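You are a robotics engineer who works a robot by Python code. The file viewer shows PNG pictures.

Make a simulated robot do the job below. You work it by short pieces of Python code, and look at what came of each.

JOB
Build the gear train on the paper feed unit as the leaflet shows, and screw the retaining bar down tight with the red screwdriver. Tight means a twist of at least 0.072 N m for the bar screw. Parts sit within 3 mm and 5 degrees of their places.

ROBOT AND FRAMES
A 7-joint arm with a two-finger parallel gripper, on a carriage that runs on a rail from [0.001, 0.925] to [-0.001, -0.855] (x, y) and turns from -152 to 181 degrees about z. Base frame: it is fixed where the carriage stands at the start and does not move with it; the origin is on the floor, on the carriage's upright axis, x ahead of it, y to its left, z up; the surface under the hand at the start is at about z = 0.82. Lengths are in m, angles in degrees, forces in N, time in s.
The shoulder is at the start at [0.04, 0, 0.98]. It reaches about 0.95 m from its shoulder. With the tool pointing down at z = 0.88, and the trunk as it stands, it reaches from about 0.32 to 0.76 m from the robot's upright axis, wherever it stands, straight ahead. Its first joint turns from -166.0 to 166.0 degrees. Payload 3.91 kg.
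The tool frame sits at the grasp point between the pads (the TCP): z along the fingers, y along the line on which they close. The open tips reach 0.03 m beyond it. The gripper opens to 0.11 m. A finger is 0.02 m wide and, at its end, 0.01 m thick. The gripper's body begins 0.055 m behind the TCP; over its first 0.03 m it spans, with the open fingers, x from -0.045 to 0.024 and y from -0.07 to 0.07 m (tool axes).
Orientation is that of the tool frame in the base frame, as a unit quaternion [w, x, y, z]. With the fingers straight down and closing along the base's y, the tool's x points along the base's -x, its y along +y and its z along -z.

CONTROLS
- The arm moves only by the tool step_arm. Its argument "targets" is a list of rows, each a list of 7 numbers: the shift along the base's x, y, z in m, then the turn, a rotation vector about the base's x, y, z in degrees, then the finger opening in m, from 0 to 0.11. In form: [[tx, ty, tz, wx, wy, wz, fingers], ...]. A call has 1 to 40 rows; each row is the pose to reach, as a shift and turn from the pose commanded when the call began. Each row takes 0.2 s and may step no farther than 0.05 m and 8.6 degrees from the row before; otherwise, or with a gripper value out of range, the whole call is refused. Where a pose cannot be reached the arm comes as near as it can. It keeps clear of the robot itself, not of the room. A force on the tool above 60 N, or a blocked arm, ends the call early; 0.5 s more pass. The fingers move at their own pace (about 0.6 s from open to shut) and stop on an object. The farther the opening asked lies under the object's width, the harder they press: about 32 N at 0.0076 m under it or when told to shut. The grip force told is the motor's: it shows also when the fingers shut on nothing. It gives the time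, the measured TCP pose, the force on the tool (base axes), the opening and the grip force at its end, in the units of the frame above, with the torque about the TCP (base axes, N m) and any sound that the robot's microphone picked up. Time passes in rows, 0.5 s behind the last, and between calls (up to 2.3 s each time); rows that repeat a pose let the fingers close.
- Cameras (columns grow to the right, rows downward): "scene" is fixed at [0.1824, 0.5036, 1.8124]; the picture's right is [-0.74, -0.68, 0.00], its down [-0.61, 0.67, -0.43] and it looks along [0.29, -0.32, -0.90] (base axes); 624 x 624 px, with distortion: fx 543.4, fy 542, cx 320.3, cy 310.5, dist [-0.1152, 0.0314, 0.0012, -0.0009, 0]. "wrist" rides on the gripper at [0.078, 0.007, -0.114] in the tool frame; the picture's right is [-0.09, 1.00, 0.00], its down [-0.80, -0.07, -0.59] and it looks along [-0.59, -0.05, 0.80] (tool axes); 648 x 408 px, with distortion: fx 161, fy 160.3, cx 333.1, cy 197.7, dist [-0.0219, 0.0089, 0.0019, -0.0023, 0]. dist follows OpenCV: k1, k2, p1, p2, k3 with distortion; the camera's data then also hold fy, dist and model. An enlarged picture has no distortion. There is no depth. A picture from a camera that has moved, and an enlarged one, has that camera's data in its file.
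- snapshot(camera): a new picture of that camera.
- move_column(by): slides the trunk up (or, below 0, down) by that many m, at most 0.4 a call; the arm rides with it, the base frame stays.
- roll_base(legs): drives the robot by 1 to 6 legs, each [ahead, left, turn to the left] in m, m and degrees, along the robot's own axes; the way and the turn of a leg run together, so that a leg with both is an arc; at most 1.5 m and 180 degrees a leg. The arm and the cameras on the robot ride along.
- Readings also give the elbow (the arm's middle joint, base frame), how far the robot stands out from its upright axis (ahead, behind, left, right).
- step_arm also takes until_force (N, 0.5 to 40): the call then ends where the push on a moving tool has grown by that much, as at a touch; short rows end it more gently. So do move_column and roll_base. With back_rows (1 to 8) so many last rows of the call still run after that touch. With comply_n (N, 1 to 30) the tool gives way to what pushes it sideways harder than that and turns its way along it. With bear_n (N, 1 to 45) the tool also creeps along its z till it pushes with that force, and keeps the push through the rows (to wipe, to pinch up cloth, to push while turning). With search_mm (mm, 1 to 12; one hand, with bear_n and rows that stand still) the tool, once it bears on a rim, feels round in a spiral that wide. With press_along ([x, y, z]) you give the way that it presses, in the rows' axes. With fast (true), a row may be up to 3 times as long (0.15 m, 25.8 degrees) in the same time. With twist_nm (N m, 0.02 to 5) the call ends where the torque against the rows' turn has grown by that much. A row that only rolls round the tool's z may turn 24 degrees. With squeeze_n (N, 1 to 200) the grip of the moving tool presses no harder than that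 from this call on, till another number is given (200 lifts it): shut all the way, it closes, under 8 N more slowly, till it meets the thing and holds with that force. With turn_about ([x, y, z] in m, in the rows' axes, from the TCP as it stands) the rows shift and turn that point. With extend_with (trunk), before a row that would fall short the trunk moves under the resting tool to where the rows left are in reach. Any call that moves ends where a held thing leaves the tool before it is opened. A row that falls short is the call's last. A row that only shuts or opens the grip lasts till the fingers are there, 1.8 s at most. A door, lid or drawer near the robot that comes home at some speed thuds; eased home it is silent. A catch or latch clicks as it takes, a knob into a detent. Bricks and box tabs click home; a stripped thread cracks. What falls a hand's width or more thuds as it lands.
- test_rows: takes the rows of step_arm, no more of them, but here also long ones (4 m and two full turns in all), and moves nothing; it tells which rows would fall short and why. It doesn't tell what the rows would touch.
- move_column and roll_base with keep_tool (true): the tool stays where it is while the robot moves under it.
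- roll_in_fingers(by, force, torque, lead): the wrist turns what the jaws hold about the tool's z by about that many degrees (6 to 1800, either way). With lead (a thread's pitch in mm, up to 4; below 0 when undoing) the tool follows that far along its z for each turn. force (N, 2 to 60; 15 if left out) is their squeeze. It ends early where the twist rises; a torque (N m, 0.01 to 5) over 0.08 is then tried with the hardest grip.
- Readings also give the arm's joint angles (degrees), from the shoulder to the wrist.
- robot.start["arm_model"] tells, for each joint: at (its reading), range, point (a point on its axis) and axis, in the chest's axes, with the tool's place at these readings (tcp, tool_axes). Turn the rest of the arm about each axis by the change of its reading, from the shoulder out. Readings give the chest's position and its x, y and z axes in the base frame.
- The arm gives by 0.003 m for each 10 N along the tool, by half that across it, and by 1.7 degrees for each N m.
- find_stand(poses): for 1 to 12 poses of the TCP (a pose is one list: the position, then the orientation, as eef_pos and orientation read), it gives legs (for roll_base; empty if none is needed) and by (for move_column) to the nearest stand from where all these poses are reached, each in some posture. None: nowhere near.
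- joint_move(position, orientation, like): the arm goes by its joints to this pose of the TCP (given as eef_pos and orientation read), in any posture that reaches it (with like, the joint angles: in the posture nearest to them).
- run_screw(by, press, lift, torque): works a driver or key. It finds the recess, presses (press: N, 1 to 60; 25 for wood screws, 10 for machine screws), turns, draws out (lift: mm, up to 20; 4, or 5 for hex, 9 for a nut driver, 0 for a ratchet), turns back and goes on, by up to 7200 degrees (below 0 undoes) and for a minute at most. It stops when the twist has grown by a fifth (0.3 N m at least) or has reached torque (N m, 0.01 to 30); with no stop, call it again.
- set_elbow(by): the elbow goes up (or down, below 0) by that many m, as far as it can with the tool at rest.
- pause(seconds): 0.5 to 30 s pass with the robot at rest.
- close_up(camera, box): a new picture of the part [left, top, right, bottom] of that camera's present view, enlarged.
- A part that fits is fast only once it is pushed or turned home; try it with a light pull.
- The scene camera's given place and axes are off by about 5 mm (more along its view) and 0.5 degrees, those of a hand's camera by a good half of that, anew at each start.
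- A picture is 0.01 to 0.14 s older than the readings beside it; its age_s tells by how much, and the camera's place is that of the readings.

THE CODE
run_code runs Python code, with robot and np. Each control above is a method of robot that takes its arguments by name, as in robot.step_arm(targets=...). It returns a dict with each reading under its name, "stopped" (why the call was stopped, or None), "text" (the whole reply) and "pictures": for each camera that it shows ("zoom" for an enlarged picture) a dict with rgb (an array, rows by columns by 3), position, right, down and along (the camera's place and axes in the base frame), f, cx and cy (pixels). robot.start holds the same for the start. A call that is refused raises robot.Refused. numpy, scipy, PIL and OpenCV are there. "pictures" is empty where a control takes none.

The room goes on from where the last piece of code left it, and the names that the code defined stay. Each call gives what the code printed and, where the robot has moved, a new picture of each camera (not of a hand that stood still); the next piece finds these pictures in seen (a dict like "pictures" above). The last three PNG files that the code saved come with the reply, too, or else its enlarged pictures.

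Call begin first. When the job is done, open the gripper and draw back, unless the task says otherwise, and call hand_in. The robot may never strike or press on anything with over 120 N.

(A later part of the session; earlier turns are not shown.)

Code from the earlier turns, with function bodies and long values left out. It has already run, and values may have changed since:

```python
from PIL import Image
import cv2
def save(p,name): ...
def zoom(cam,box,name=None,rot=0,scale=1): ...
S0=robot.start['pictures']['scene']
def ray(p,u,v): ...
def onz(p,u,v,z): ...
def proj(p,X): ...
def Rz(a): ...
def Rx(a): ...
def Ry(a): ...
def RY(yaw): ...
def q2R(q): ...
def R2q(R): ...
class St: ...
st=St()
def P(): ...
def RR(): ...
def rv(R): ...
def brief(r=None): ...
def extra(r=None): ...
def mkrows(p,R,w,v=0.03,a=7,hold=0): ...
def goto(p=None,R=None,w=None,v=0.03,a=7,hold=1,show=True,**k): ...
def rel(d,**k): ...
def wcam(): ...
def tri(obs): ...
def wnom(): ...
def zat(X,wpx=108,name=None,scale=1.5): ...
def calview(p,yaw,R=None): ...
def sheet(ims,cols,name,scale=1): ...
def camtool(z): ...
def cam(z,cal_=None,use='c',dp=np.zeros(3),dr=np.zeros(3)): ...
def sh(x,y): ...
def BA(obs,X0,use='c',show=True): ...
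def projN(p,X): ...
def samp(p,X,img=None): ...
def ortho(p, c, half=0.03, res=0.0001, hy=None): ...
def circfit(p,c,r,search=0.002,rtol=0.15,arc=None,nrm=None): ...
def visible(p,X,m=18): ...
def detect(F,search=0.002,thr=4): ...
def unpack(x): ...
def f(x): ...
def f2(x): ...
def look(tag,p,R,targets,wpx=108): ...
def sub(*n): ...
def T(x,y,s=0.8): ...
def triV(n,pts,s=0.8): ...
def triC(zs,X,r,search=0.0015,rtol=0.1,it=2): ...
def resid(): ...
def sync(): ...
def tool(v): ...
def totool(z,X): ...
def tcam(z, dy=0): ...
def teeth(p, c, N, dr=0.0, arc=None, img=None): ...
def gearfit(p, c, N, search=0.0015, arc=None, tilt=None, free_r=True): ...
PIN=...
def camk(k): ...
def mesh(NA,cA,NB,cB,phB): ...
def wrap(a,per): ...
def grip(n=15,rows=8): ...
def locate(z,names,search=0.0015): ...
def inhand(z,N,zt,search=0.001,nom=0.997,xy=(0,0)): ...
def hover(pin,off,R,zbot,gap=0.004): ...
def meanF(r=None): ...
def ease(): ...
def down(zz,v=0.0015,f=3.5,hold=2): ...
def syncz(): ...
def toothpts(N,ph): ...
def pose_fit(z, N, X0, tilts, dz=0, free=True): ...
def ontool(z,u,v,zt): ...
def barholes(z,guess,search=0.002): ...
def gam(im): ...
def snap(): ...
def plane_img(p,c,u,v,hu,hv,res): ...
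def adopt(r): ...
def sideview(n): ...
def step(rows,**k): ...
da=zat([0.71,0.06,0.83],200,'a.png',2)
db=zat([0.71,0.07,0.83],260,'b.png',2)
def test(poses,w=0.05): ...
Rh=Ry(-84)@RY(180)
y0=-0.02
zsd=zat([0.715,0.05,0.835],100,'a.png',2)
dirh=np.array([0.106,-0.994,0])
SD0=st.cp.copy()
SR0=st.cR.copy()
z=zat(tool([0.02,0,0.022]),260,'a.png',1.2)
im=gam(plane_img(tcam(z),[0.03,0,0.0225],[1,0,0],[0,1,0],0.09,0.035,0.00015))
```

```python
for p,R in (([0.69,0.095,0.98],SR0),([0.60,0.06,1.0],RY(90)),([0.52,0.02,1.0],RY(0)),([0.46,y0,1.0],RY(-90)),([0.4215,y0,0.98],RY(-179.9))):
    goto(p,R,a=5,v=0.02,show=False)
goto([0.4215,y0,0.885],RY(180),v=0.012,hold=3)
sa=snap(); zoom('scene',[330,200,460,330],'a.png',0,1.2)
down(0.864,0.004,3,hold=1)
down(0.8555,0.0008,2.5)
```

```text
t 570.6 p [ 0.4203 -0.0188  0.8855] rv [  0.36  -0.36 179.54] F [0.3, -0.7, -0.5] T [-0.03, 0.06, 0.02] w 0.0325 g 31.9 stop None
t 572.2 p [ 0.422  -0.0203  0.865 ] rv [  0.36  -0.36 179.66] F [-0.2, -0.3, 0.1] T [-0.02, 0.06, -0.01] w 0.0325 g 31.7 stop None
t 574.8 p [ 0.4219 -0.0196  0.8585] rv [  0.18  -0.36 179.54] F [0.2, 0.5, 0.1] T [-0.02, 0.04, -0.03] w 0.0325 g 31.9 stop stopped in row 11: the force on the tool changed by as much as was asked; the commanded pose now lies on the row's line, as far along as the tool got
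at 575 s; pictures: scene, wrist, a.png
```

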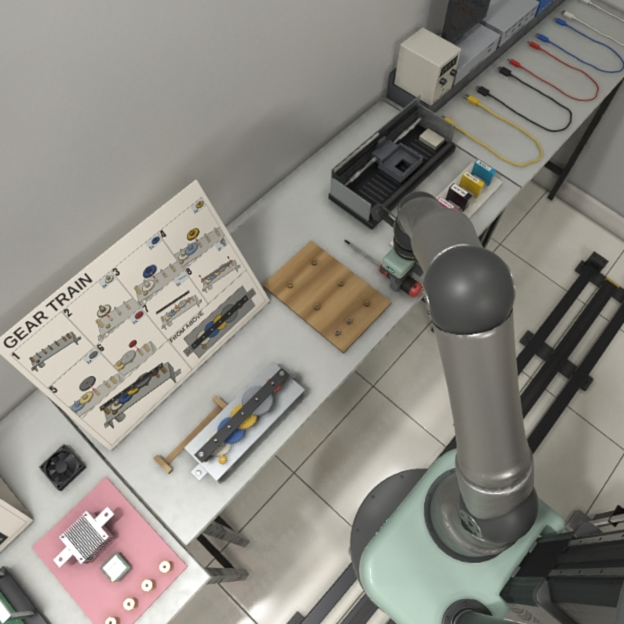

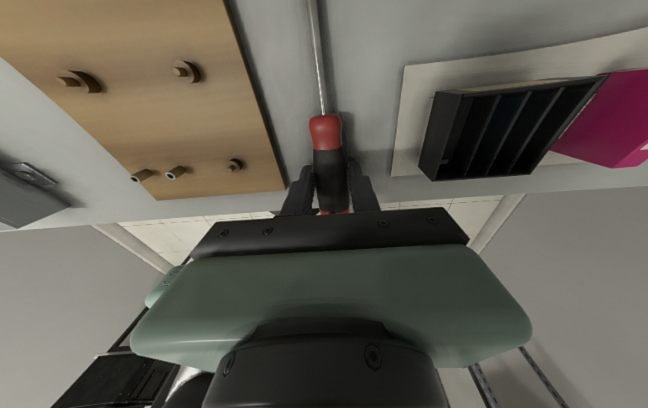

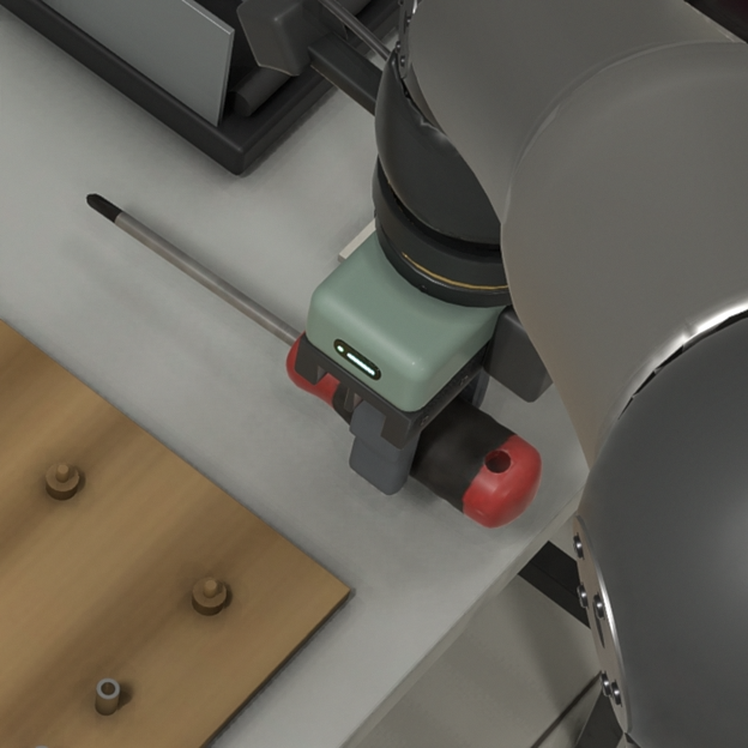

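```python
goto(w=0.040,hold=6)
goto(w=0.052,hold=4,show=False)
rel([0,0,0.02],v=0.005,show=False); rel([0,0,0.03],v=0.01,show=False)
goto([0.41,y0,0.93],RY(180),show=False); goto([0.40,y0,0.94],RY(180),hold=4); syncz()
e1=zat([0.45,y0,0.833],230,'a.png',1.3)
goto([0.46,y0,0.94],RY(180),hold=4); e2=zat([0.53,y0,0.83],230)
goto([0.39,y0,0.95],Ry(-42)@RY(180),a=5,hold=4); e3=zat([0.43,y0,0.833],230)
sheet([gam(plane_img(cam(z),[0.475,y0,0.833],[1,0,0],[0,-1,0],0.12,0.03,0.0002)) for z in(e1,e2,e3)],1,'b.png')
```

```text
t 576.6 p [ 0.4219 -0.0196  0.8584] rv [  0.18  -0.36 179.66] F [-0.1, -0.7, -0.3] T [-0.01, 0.02, 0.02] w 0.0397 g 0.0 stop None
t 582.3 p [ 0.4011 -0.0221  0.9385] rv [  0.18  -0.36 179.66] F [-1.2, -1.0, -0.6] T [0.05, 0.01, -0.02] w 0.0512 g 0.0 stop None
syncz -0.93 6
t 583.8 p [ 0.4605 -0.0197  0.9388] rv [  0.18  -0.36 179.66] F [0.2, -0.3, -0.7] T [0.01, -0.03, 0.02] w 0.0512 g 0.0 stop None
t 586.5 p [ 0.3909 -0.0195  0.9501] rv [-64.6   -0.18 167.89] F [0.1, -0.5, 0.5] T [-0.02, -0.01, 0.0] w 0.0512 g 0.0 stop None
at 587 s; pictures: scene, wrist, a.png, b.png
```

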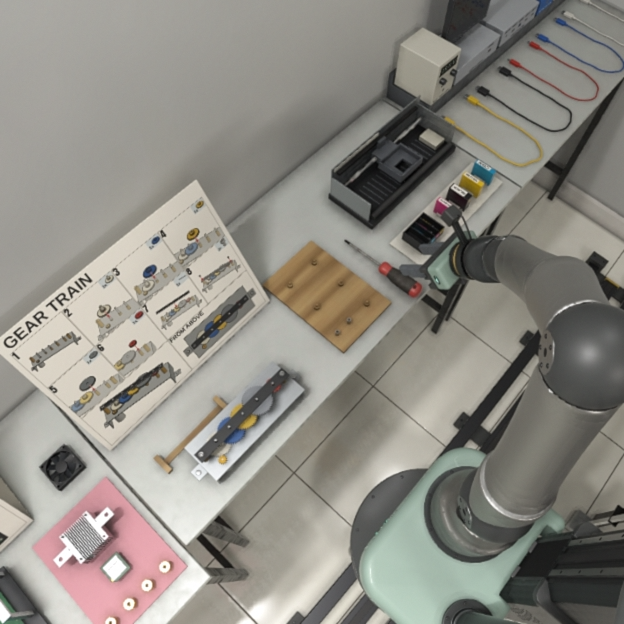

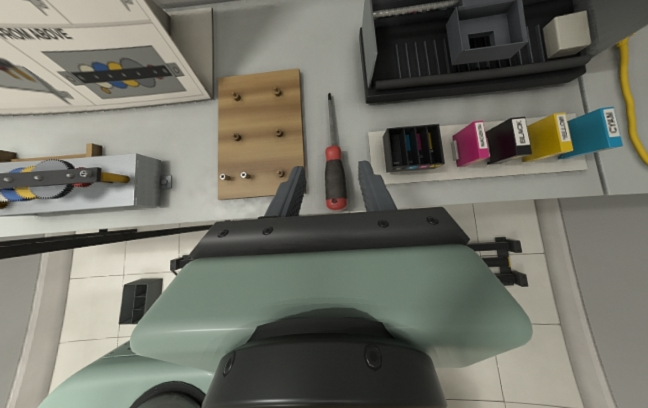

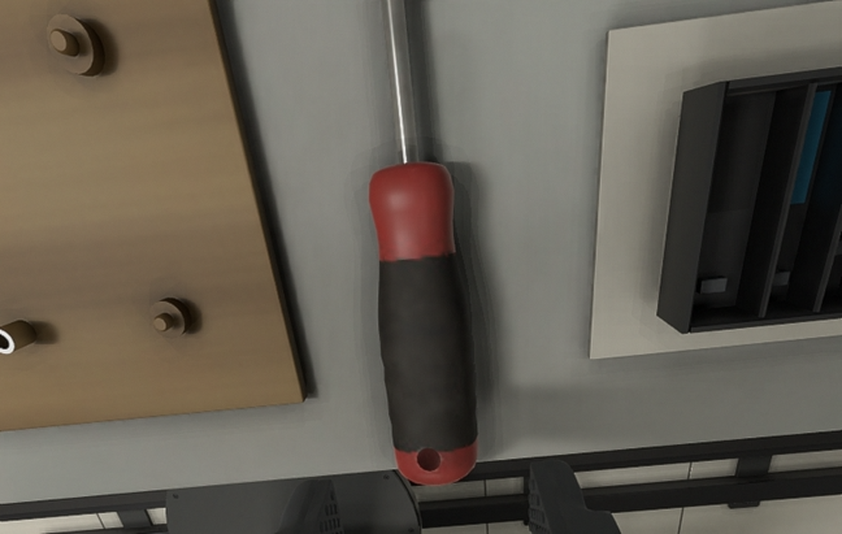

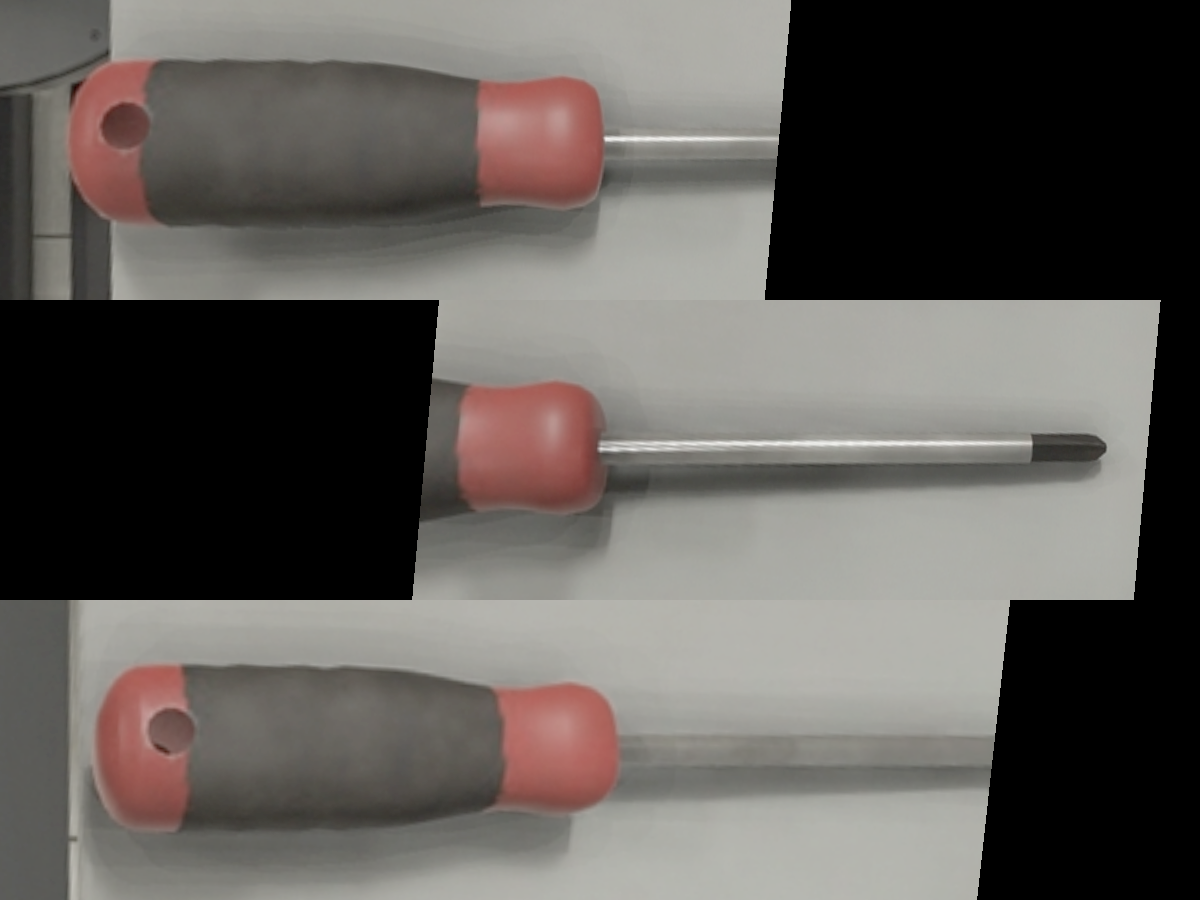

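```python
e3b=zat([0.55,y0,0.83],120)
Rh=Ry(-87)@RY(180)
goto([0.345,y0,0.93],Rh,a=5,v=0.02,show=False)
goto([0.335,-0.0192,0.839],Rh,v=0.012,hold=5); print(st.r['joint angles']); resid()
e4=zat([0.47,y0,0.833],150,'a.png',2)
sheet([gam(plane_img(cam(z),[0.475,y0,0.8315],[np.cos(np.radians(3)),0,-np.sin(np.radians(3))],[0,-1,0],0.12,0.025,0.0002)) for z in(e1,e2,e3b,e4)],1,'b.png')
```

```text
t 591.6 p [ 0.3357 -0.0169  0.8381] rv [-123.55    0.18  130.74] F [0.2, -0.2, 0.2] T [0.01, -0.01, 0.02] w 0.0512 g 0.1 stop None
[55.9, 48.5, -15.7, 141.2, 112.7, 101.0, -3.3]
resid n 10 [ 0.25  0.01 -0.15  0.17  0.12 -0.3 ] sd [0.72 1.19 0.76 0.09 0.09 0.12]
at 592 s; pictures: scene, wrist, a.png, b.png
```

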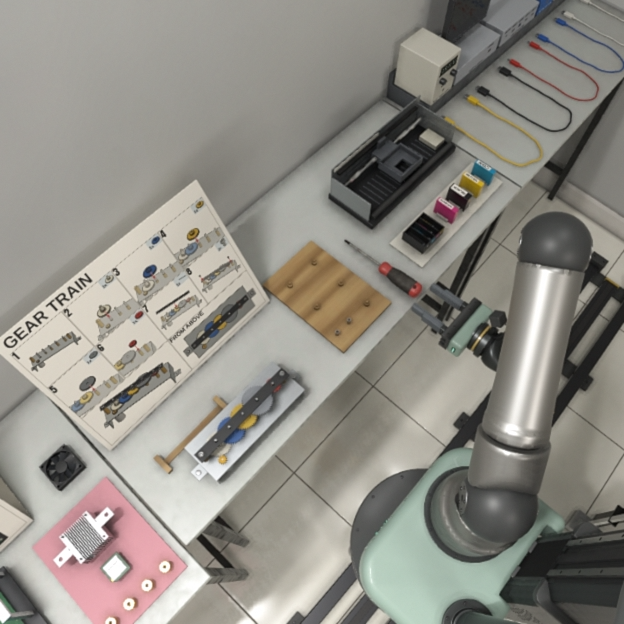

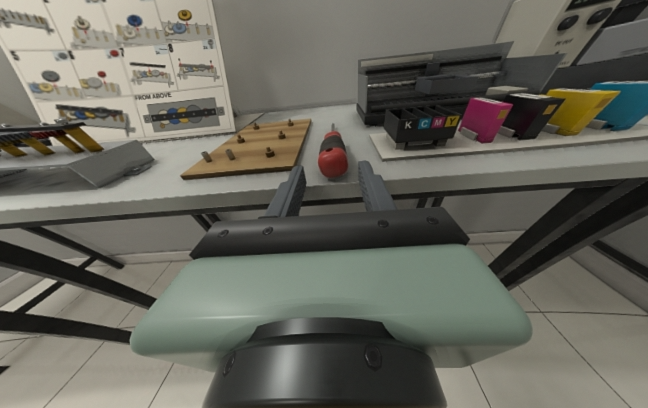

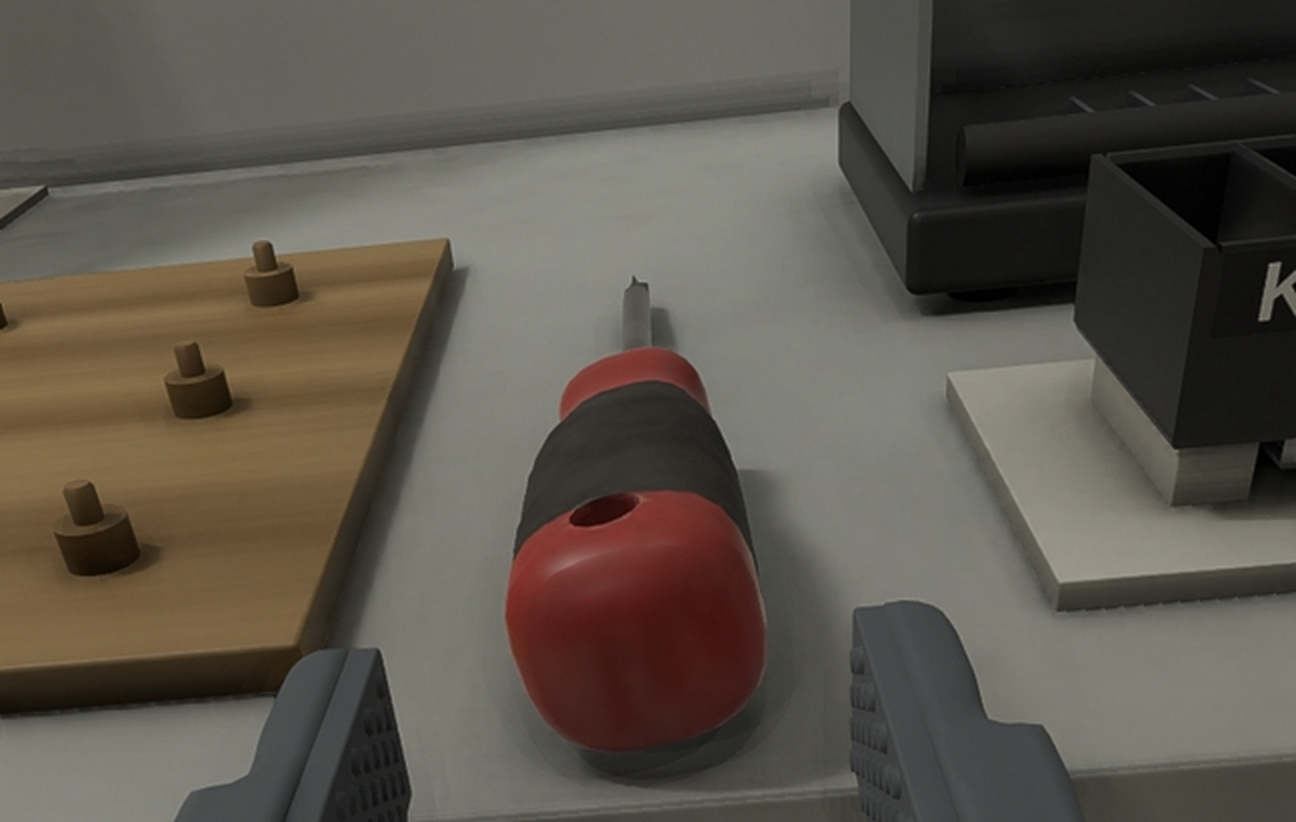

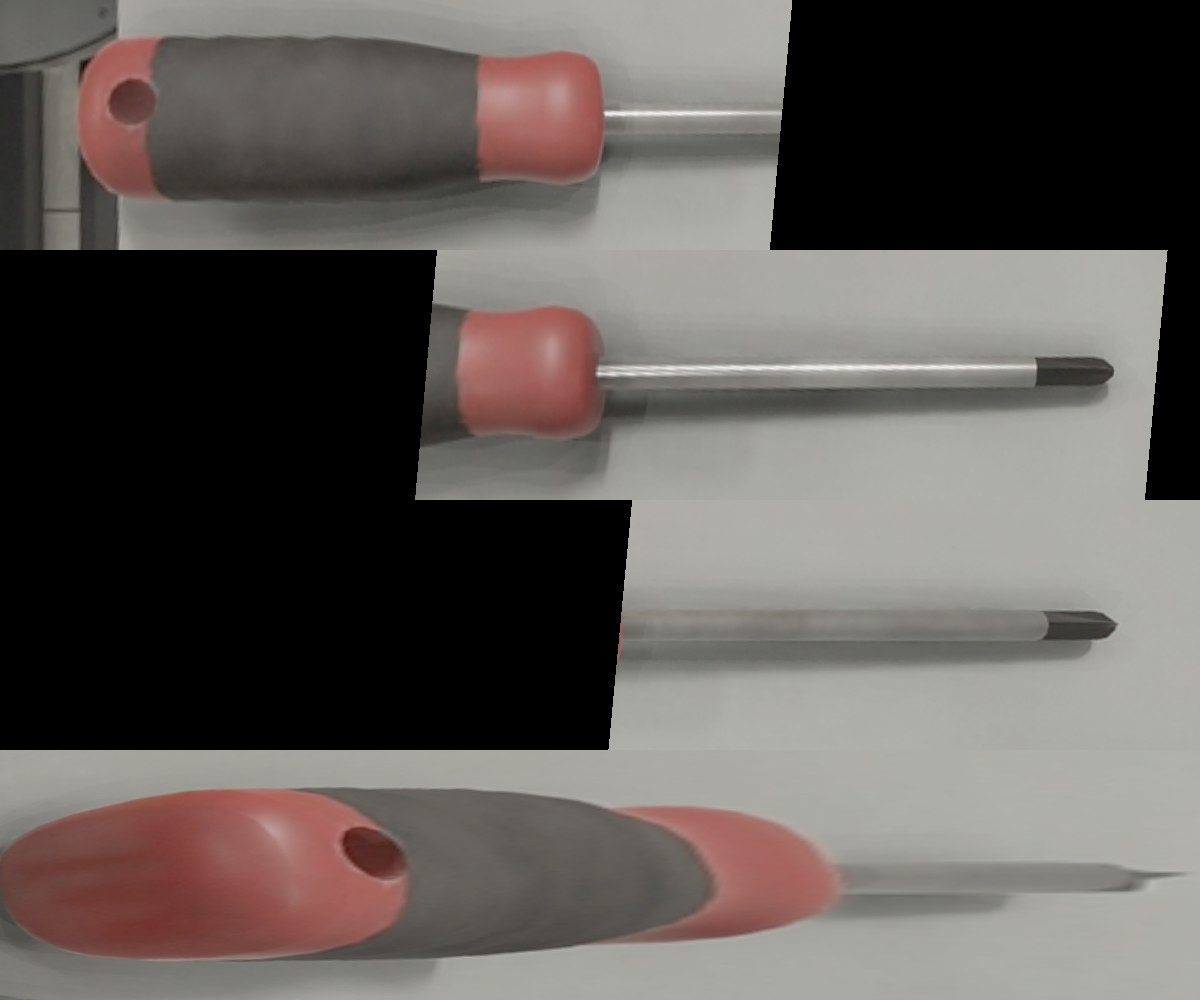

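```python
u=np.array([np.cos(np.radians(3)),0,-np.sin(np.radians(3))])
SG=np.array([0.414,-0.0198,0.8348])
goto(SG-u*0.07,Rh,v=0.005,hold=1,show=False)
goto(SG,Rh,v=0.003,hold=4,until_force=3)
e5=zat(tool([0,0,0.05]),170,'a.png',2)
im=gam(plane_img(tcam(e5),[0,0,0.06],[0,0,1],[0,1,0],0.12,0.03,0.0002)); cv2.line(im,(0,150),(1200,150),(0,255,0),1); Image.fromarray(im).save('b.png')
zoom('scene',[370,240,490,360],'c.png',0,1.3)
```

```text
t 598.2 p [ 0.4142 -0.0186  0.8327] rv [-123.55    0.36  130.74] F [0.1, 0.2, 0.3] T [0.0, -0.02, 0.0] w 0.0512 g 0.0 stop None
at 598 s; pictures: scene, wrist, a.png, b.png, c.png
```

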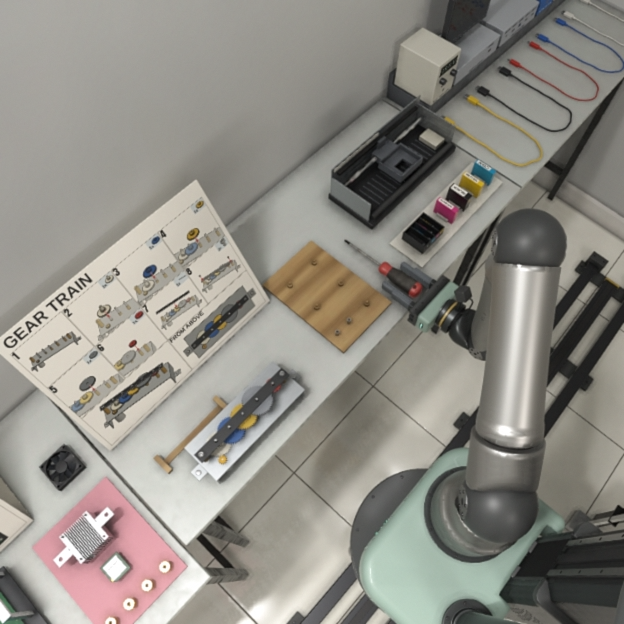

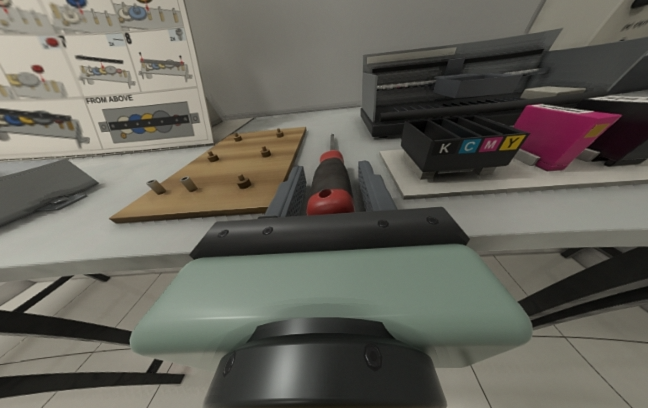

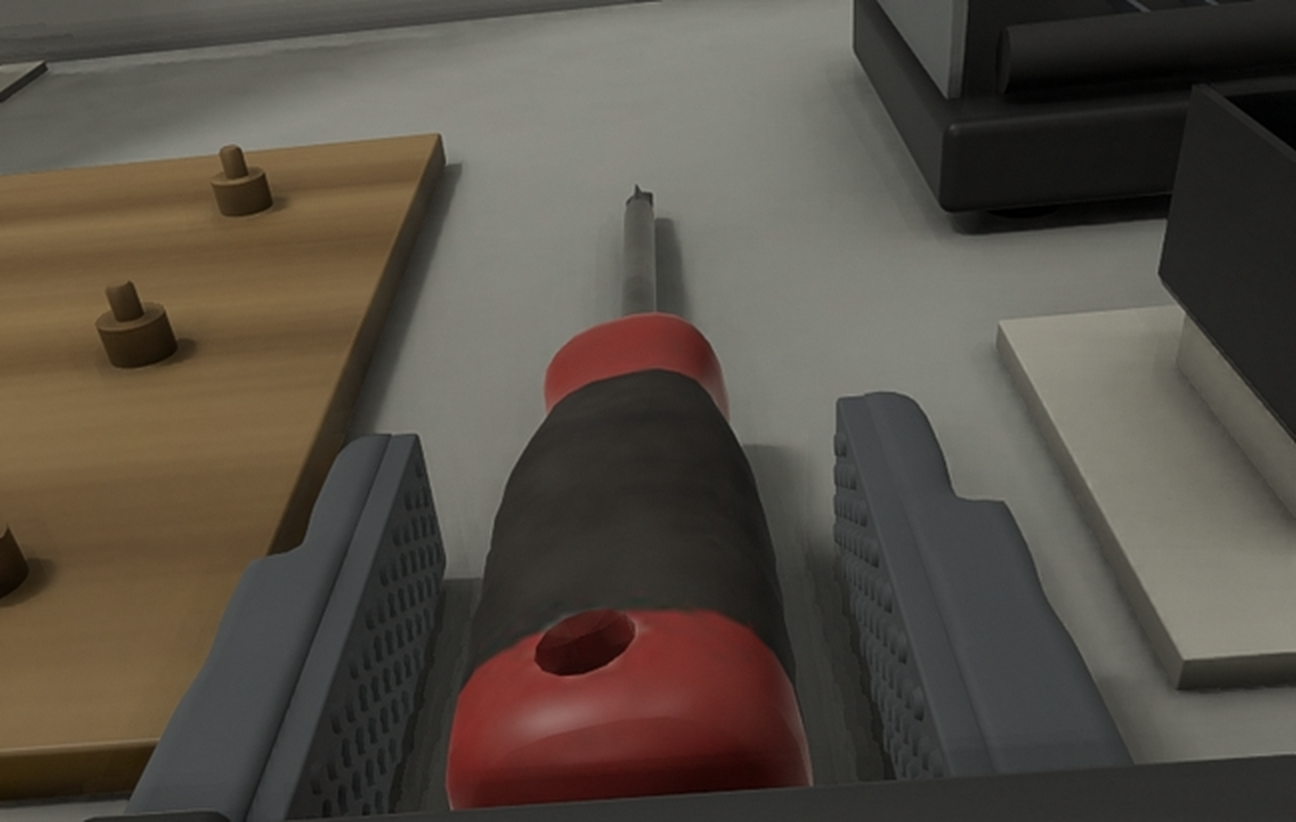

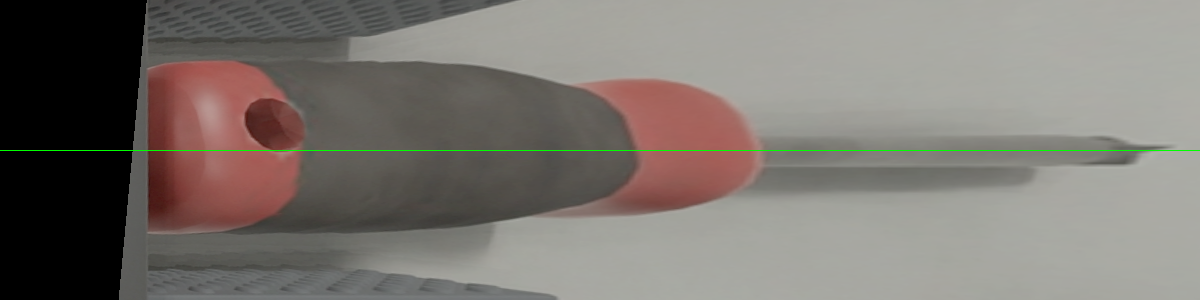

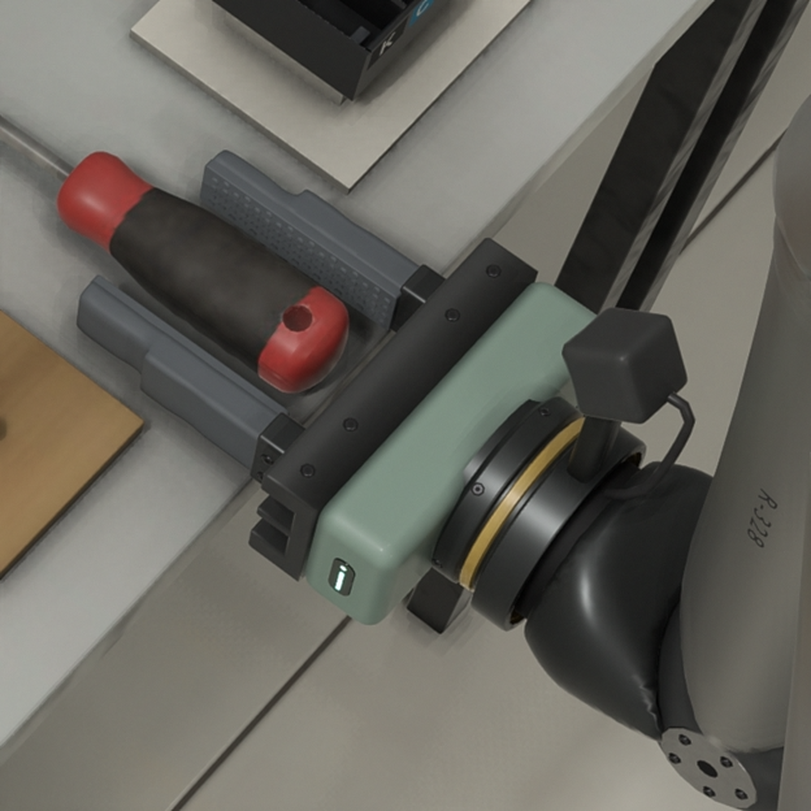

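```python
Xh3=np.array([0.355+171*0.0002,y0+0.03-131*0.0002,0.833])
H,e=tri([(cam(e1),428/1.3,459/1.3),(cam(e3),*projN(cam(e3),Xh3))]); print(H,e)
for z,uv in((e4,(605/2,510/2)),(e5,(585/2,643/2))):
    o,dd=ray(cam(z),*uv); X=o+dd*(H[0]-o[0])/dd[0]; print('hole seen at',X,'dz',(X[2]-H[2])*1000)
B,e=tri([(cam(db),908/2,228/2),(cam(da),461/2,47/2),(cam(zsd),695/2,551/2)]); print(B,e)
for z,uv in((e4,(449/2,239/2)),(e5,(439/2,134/2))):
    o,dd=ray(cam(z),*uv); X=o+dd*(B[0]-o[0])/dd[0]; print('corner seen at',X,(X-B)*1000)
# tip point in the tool frame
Tp=np.array([0.475,y0,0.8315])+u*(1114-600)*0.0002; print(Tp,totool(e5,Tp)*1000, projN(cam(e5),Tp)*2)
```

```text
[ 0.3879 -0.0166  0.8507] [0.46, 0.46]
hole seen at [ 0.3879 -0.0183  0.8513] dz 0.5770042077907211
hole seen at [ 0.3879 -0.0175  0.8511] dz 0.3654711296875446
[0.6296 0.0295 0.829 ] [0.87, 0.87, 0.28]
corner seen at [0.6296 0.0295 0.8292] [ 0.     -0.0221  0.215 ]
corner seen at [0.6296 0.0305 0.8292] [0.     0.927  0.2876]
[ 0.5777 -0.02    0.8261] [ -0.103    0.2    163.8891] [638.861  196.7537]
at 598 s; pictures: none, as the robot has not moved
```

```python
rel([0,0.0004,0.0004],hold=3)
SG=st.cp.copy()
grip(200,10); print(meanF(),st.r['wrist_torque'])
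e6=zat(tool([0,0,0.05]),170)
rel([0,0,0.015],v=0.003,until_force=6)
rel([0,0,0.06],v=0.012,hold=3)
e7=zat(tool([0,0,0.05]),170,'a.png',1.3)
ims=[]
for z in (e6,e7):
    im=gam(plane_img(tcam(z),[0,0,0.06],[0,0,1],[0,1,0],0.12,0.03,0.0002)); cv2.line(im,(0,150),(1200,150),(0,255,0),1); ims.append(im)
sheet(ims,1,'b.png')
```

```text
t 599.1 p [ 0.4144 -0.0195  0.8356] rv [-123.55    0.36  130.74] F [-0.8, -0.8, -0.9] T [-0.02, 0.0, -0.01] w 0.0512 g 0.1 stop None
t 601.5 p [ 0.4145 -0.0198  0.8356] rv [ 123.58    0.36 -130.4 ] F [0.6, 0.6, 0.2] T [-0.02, -0.02, -0.01] w 0.033 g 31.8 stop None
[-0.05 -0.06 -0.08] [-0.02, -0.02, -0.01]
t 603.1 p [ 0.4144 -0.0189  0.8487] rv [ 123.47    0.18 -130.66] F [0.1, 0.1, -1.3] T [-0.01, 0.0, -0.03] w 0.033 g 31.8 stop None
t 604.8 p [ 0.4134 -0.0195  0.9111] rv [ 123.55    0.18 -130.74] F [0.0, 0.1, -1.1] T [0.0, 0.0, 0.01] w 0.033 g 32.2 stop None
at 605 s; pictures: scene, wrist, a.png, b.png
```

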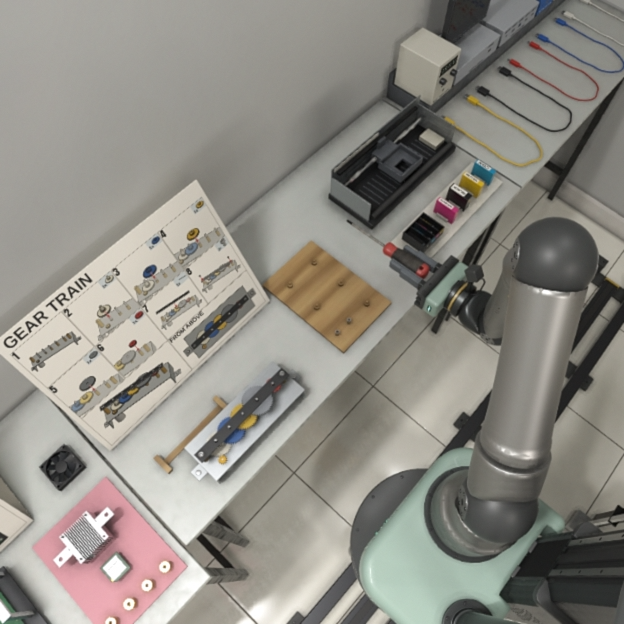

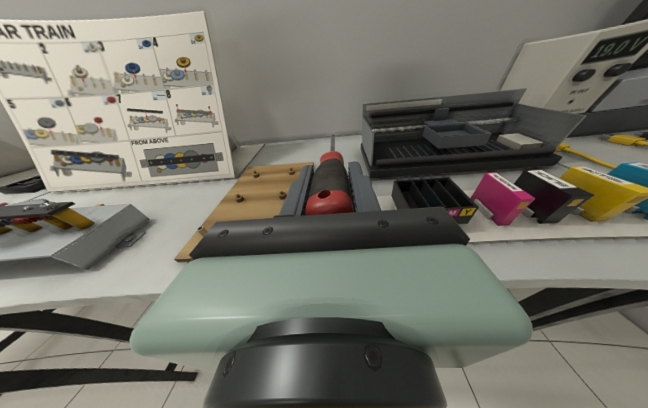

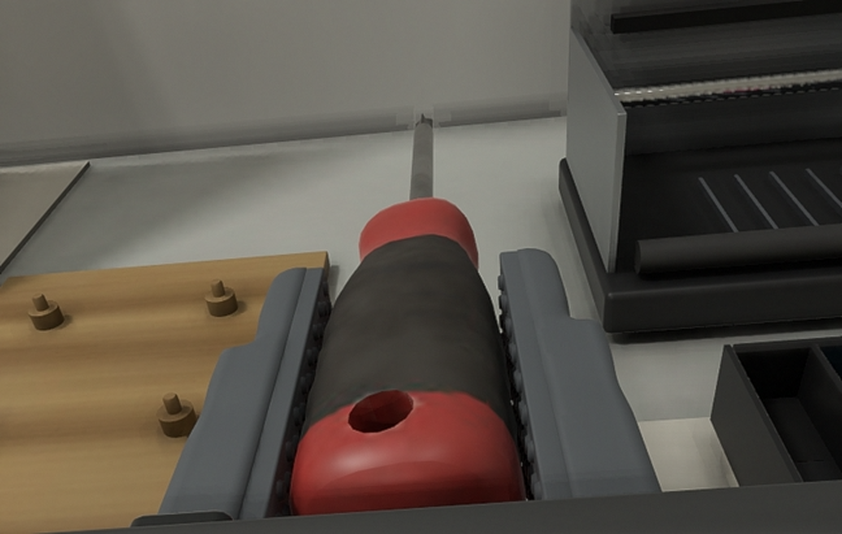

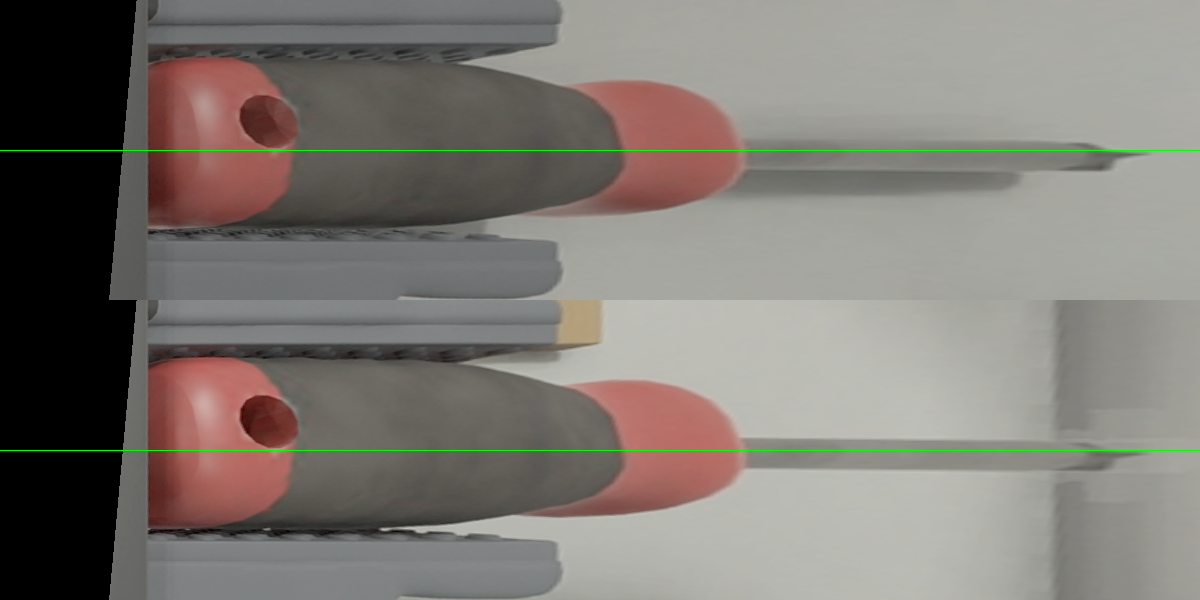

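```python
path=[([0.42,y0,1.0],Ry(-80)@RY(180)),([0.44,y0,1.07],Ry(-42)@RY(180)),([0.47,y0,1.13],RY(180))]
test(path,0)
for p,R in path: goto(p,R,a=5,v=0.02); print(st.r['joint angles'])
tips=[]
def tipshot(L=0.164):
    X=tool([0,0,L]); u_,v_=proj(S0,X); z=zoom('scene',[u_-52,v_-52,u_+52,v_+52]); z['tcp']=st.cp.copy(); z['R']=st.cR.copy(); return z
for yw in (-180,-90,0,90):
    goto([0.52,0.10,1.10],RY(yw),a=6,hold=5); tips.append(tipshot())
sheet([z['rgb'][212:412,212:412] for z in tips],4,'a.png',1.7); print(st.r['joint angles'])
```

```text
every row is in reach
t 606.3 p [ 0.4189 -0.0189  1.0007] rv [ 115.19    0.54 -138.01] F [0.1, 0.1, -0.3] T [0.0, 0.03, -0.02] w 0.033 g 31.8 stop None
[46.2, 14.6, -12.2, 138.1, 115.1, 69.0, 26.9]
t 608.4 p [ 0.4408 -0.0189  1.0692] rv [-64.38   0.   167.97] F [0.2, -0.3, -0.8] T [0.0, 0.04, 0.03] w 0.033 g 31.6 stop None
[37.1, 1.6, -9.7, 116.7, 48.4, 40.9, 101.7]
t 610.7 p [ 0.4685 -0.0196  1.1292] rv [ -0.36  -0.18 179.66] F [0.7, 0.0, -1.0] T [0.0, -0.06, -0.01] w 0.0329 g 31.8 stop None
[26.3, 17.5, -9.0, 78.1, 2.8, 84.4, 145.2]
t 612.7 p [0.5206 0.1001 1.0994] rv [  0.36  -0.36 179.66] F [0.0, 0.1, 0.0] T [-0.01, 0.01, -0.01] w 0.0329 g 31.7 stop None
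t 617.0 p [0.5199 0.1005 1.1006] rv [ -0.25  -0.   -90.24] F [0.1, 0.3, -0.6] T [-0.02, 0.0, -0.03] w 0.0329 g 31.4 stop None
t 621.1 p [0.5202 0.1001 1.1003] rv [ 0.   -0.34 -0.34] F [0.0, -0.7, -1.0] T [-0.01, -0.01, 0.05] w 0.0329 g 31.6 stop None
t 625.4 p [0.5201 0.1002 1.1001] rv [ 0.25 -0.13 89.92] F [-0.6, -0.5, -1.3] T [0.0, 0.02, 0.0] w 0.0329 g 31.6 stop None
[44.2, 19.2, 34.4, 83.7, -10.7, 80.5, -99.4]
at 625 s; pictures: scene, wrist, a.png
```

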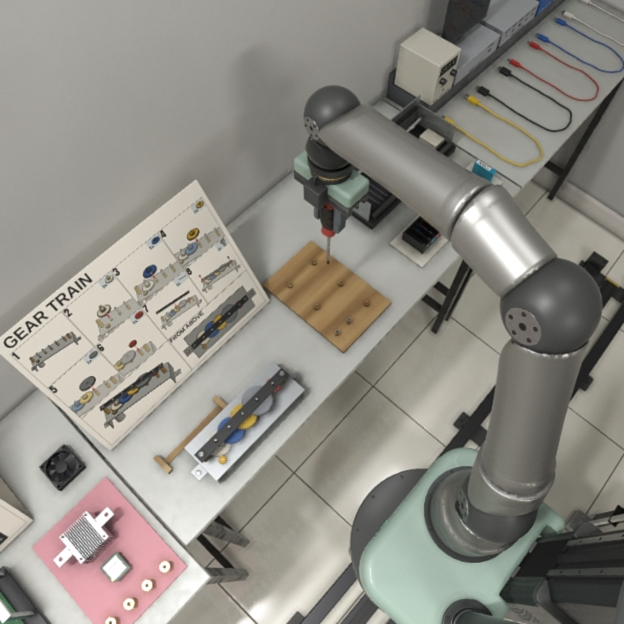

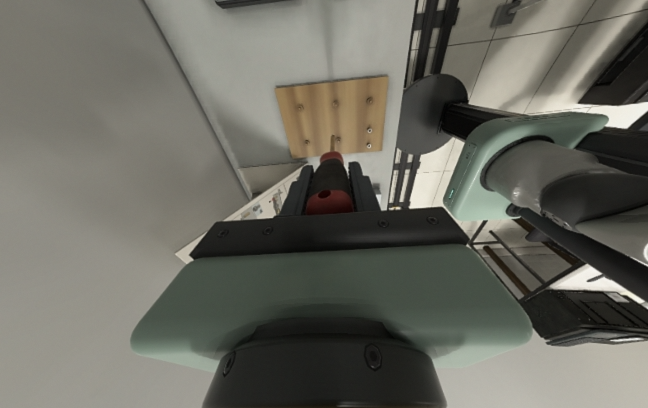

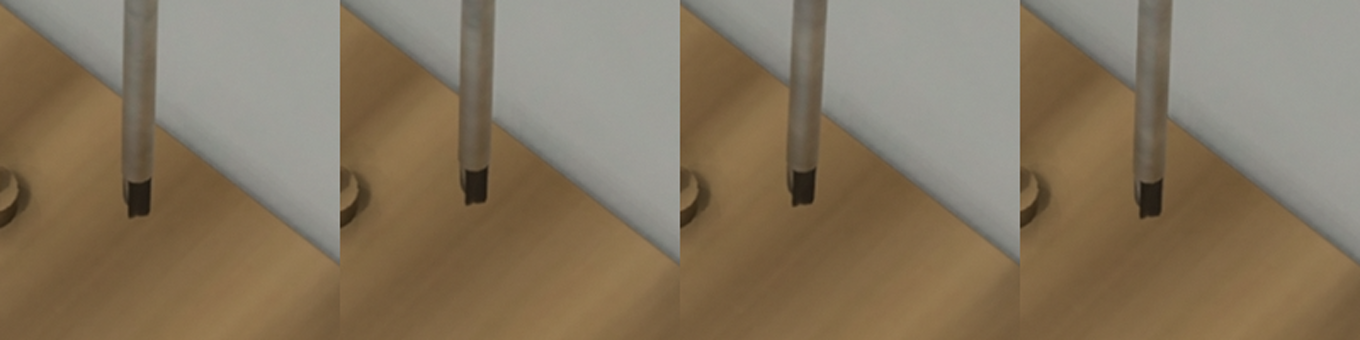

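```python
px=[(139,216),(136,203),(123,205),(131,216)]
Xs=np.array([onz(z,212+a/1.7,212+b/1.7,1.1-0.161) for z,(a,b) in zip(tips,px)]); c=Xs.mean(0); print(c)
offs=np.array([z['R'].T@(X-c) for z,X in zip(tips,Xs)]); print(offs*1000, offs.mean(0)*1000)
goto([0.47,0.22,1.10],RY(0),hold=4)
z=zat(tool([0,0,0.16]),60,'a.png',2)
im=gam(plane_img(tcam(z),[0,0,0.164],[0,1,0],[-1,0,0],0.008,0.008,0.00002)); cv2.line(im,(400,0),(400,800),(0,255,0),1); cv2.line(im,(0,400),(800,400),(0,255,0),1); Image.fromarray(im).save('b.png')
```

```text
[0.5197 0.1128 0.939 ]
[[-1.7728 -0.1097  0.    ]
 [-1.5729  0.49    0.    ]
 [-1.97    0.3599  0.    ]
 [-1.1033  0.6872  0.    ]] [-1.6048  0.3568  0.    ]
t 628.9 p [0.4704 0.2199 1.0995] rv [-0.11 -0.11 -0.23] F [0.3, -0.2, -1.3] T [0.0, -0.01, 0.01] w 0.0329 g 31.8 stop None
at 629 s; pictures: scene, wrist, a.png, b.png
```

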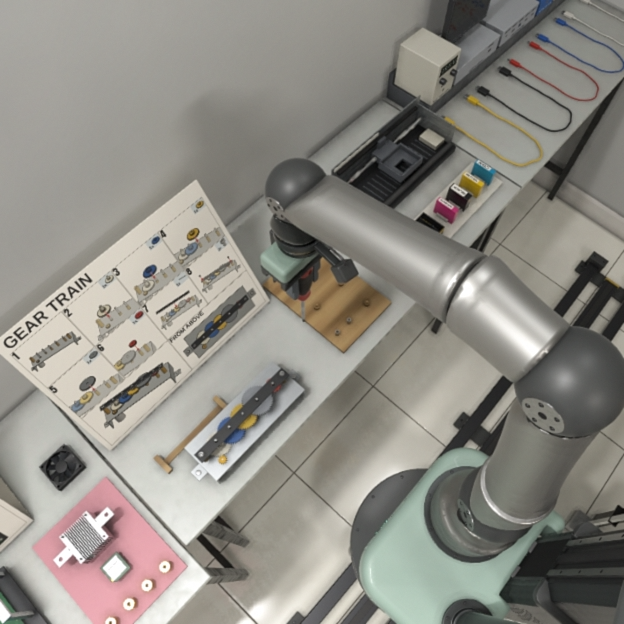

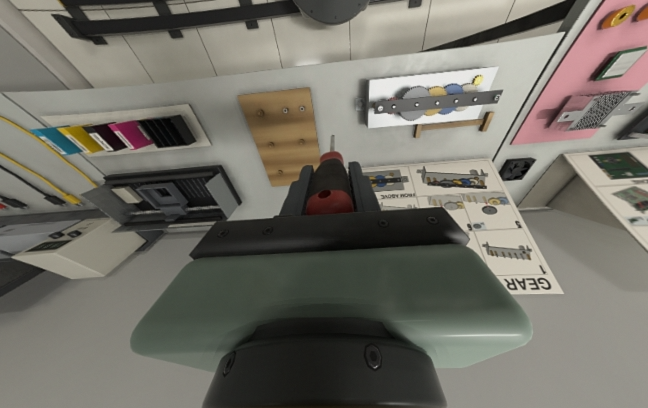

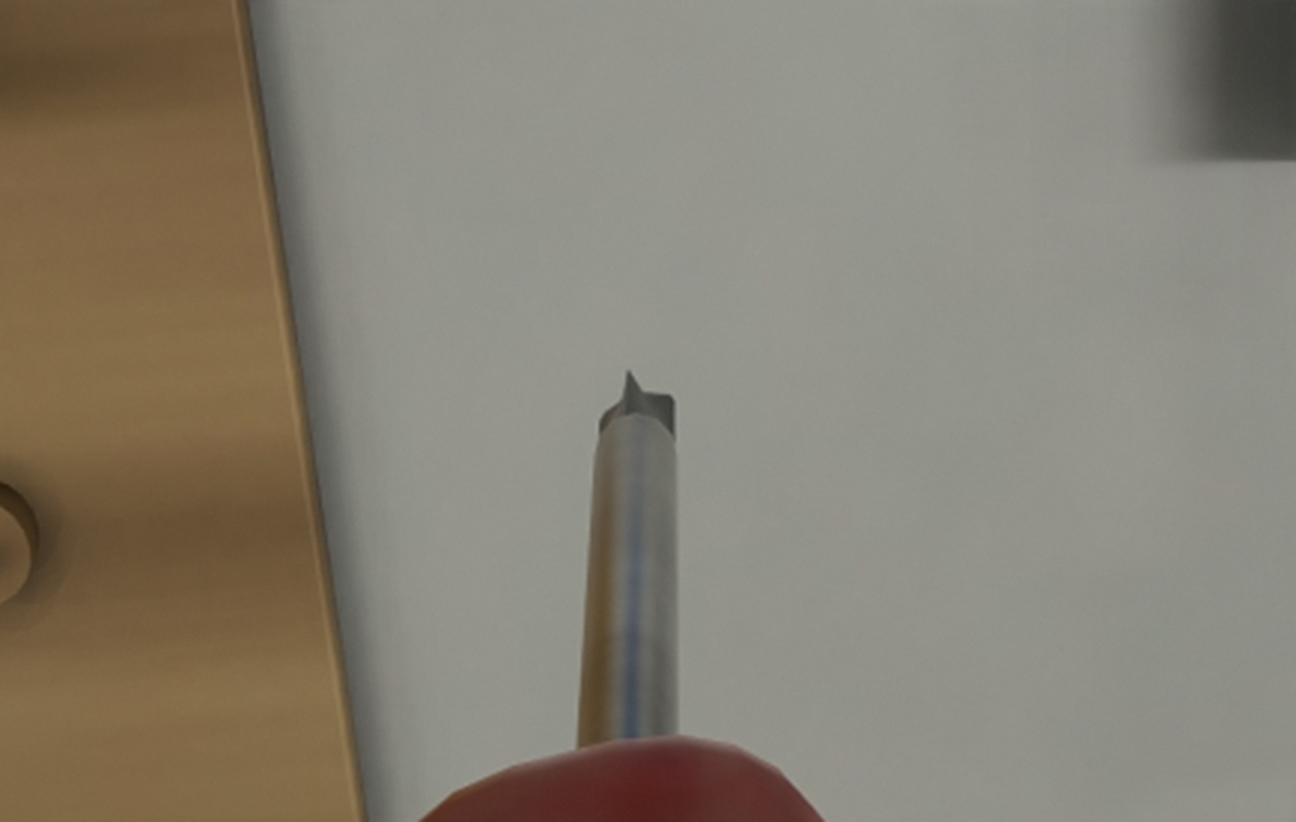

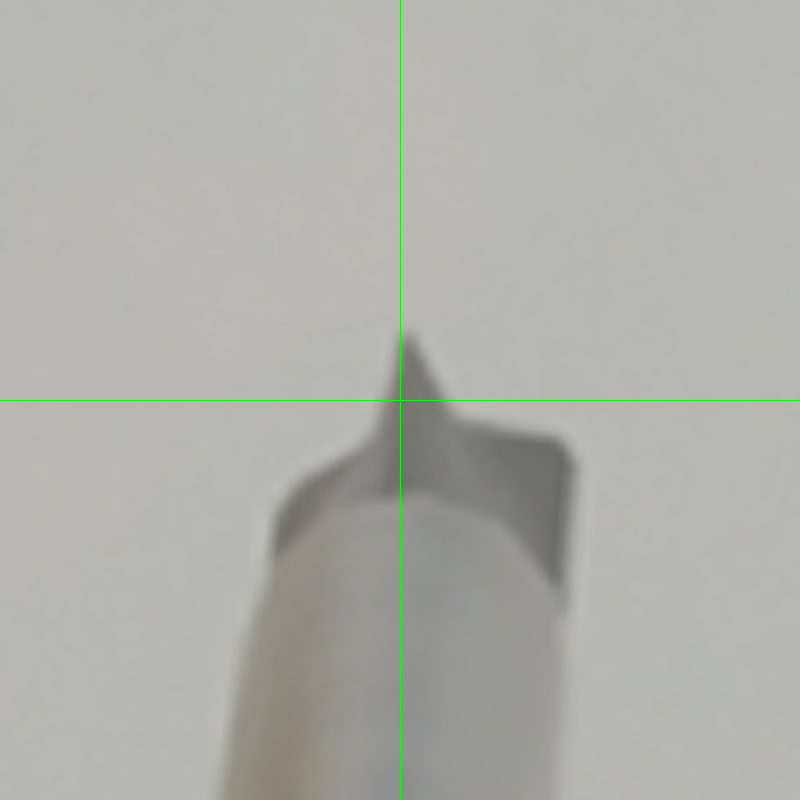

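```python
TIP=np.array([-0.0013,0.0005,0.164]); HEAD=0.8957
def overscrew(n,R=None,gap=0.006,hz=None):
    R=RY(0) if R is None else R
    p=np.r_[PIN[n][:2],(HEAD if hz is None else hz)+gap]-R@TIP
    goto(p+[0,0,0.025],R,v=0.02,hold=1,show=False); goto(p,R,v=0.004,hold=5,until_force=3)
overscrew('R')
z=zat(PIN['R']+[0,0.01,0.01],60,'a.png',2); print(locate(z,['p5'],0.002))
c=circfit(cam(z),np.r_[PIN['R'][:2],HEAD],0.0028,0.0015,0.1); print(c)
u_,v_=proj(S0,PIN['R']+[0,0.01,0.01]); zoom('scene',[u_-52,v_-52,u_+52,v_+52],'b.png',0,1.3); resid(); print(st.r['joint angles'])
```

```text
t 633.1 p [0.4438 0.3061 1.0665] rv [-0.11 -0.11 -0.11] F [0.1, 0.1, -0.4] T [0.01, -0.02, -0.01] w 0.0329 g 32.3 stop None
   p5 [-1.52  0.56] 1.8 13.1
[-0.0015  0.0006  0.    ]
(array([0.4432, 0.3077, 0.8957]), np.float64(0.002841717651196937), np.float64(7.457649898674999))
resid n 26 [ 0.18  0.17 -0.15  0.06  0.09 -0.17] sd [0.68 0.85 0.8  0.14 0.16 0.23]
[22.6, 3.1, 30.6, 107.3, -1.9, 69.9, 8.8]
at 633 s; pictures: scene, wrist, a.png, b.png
```

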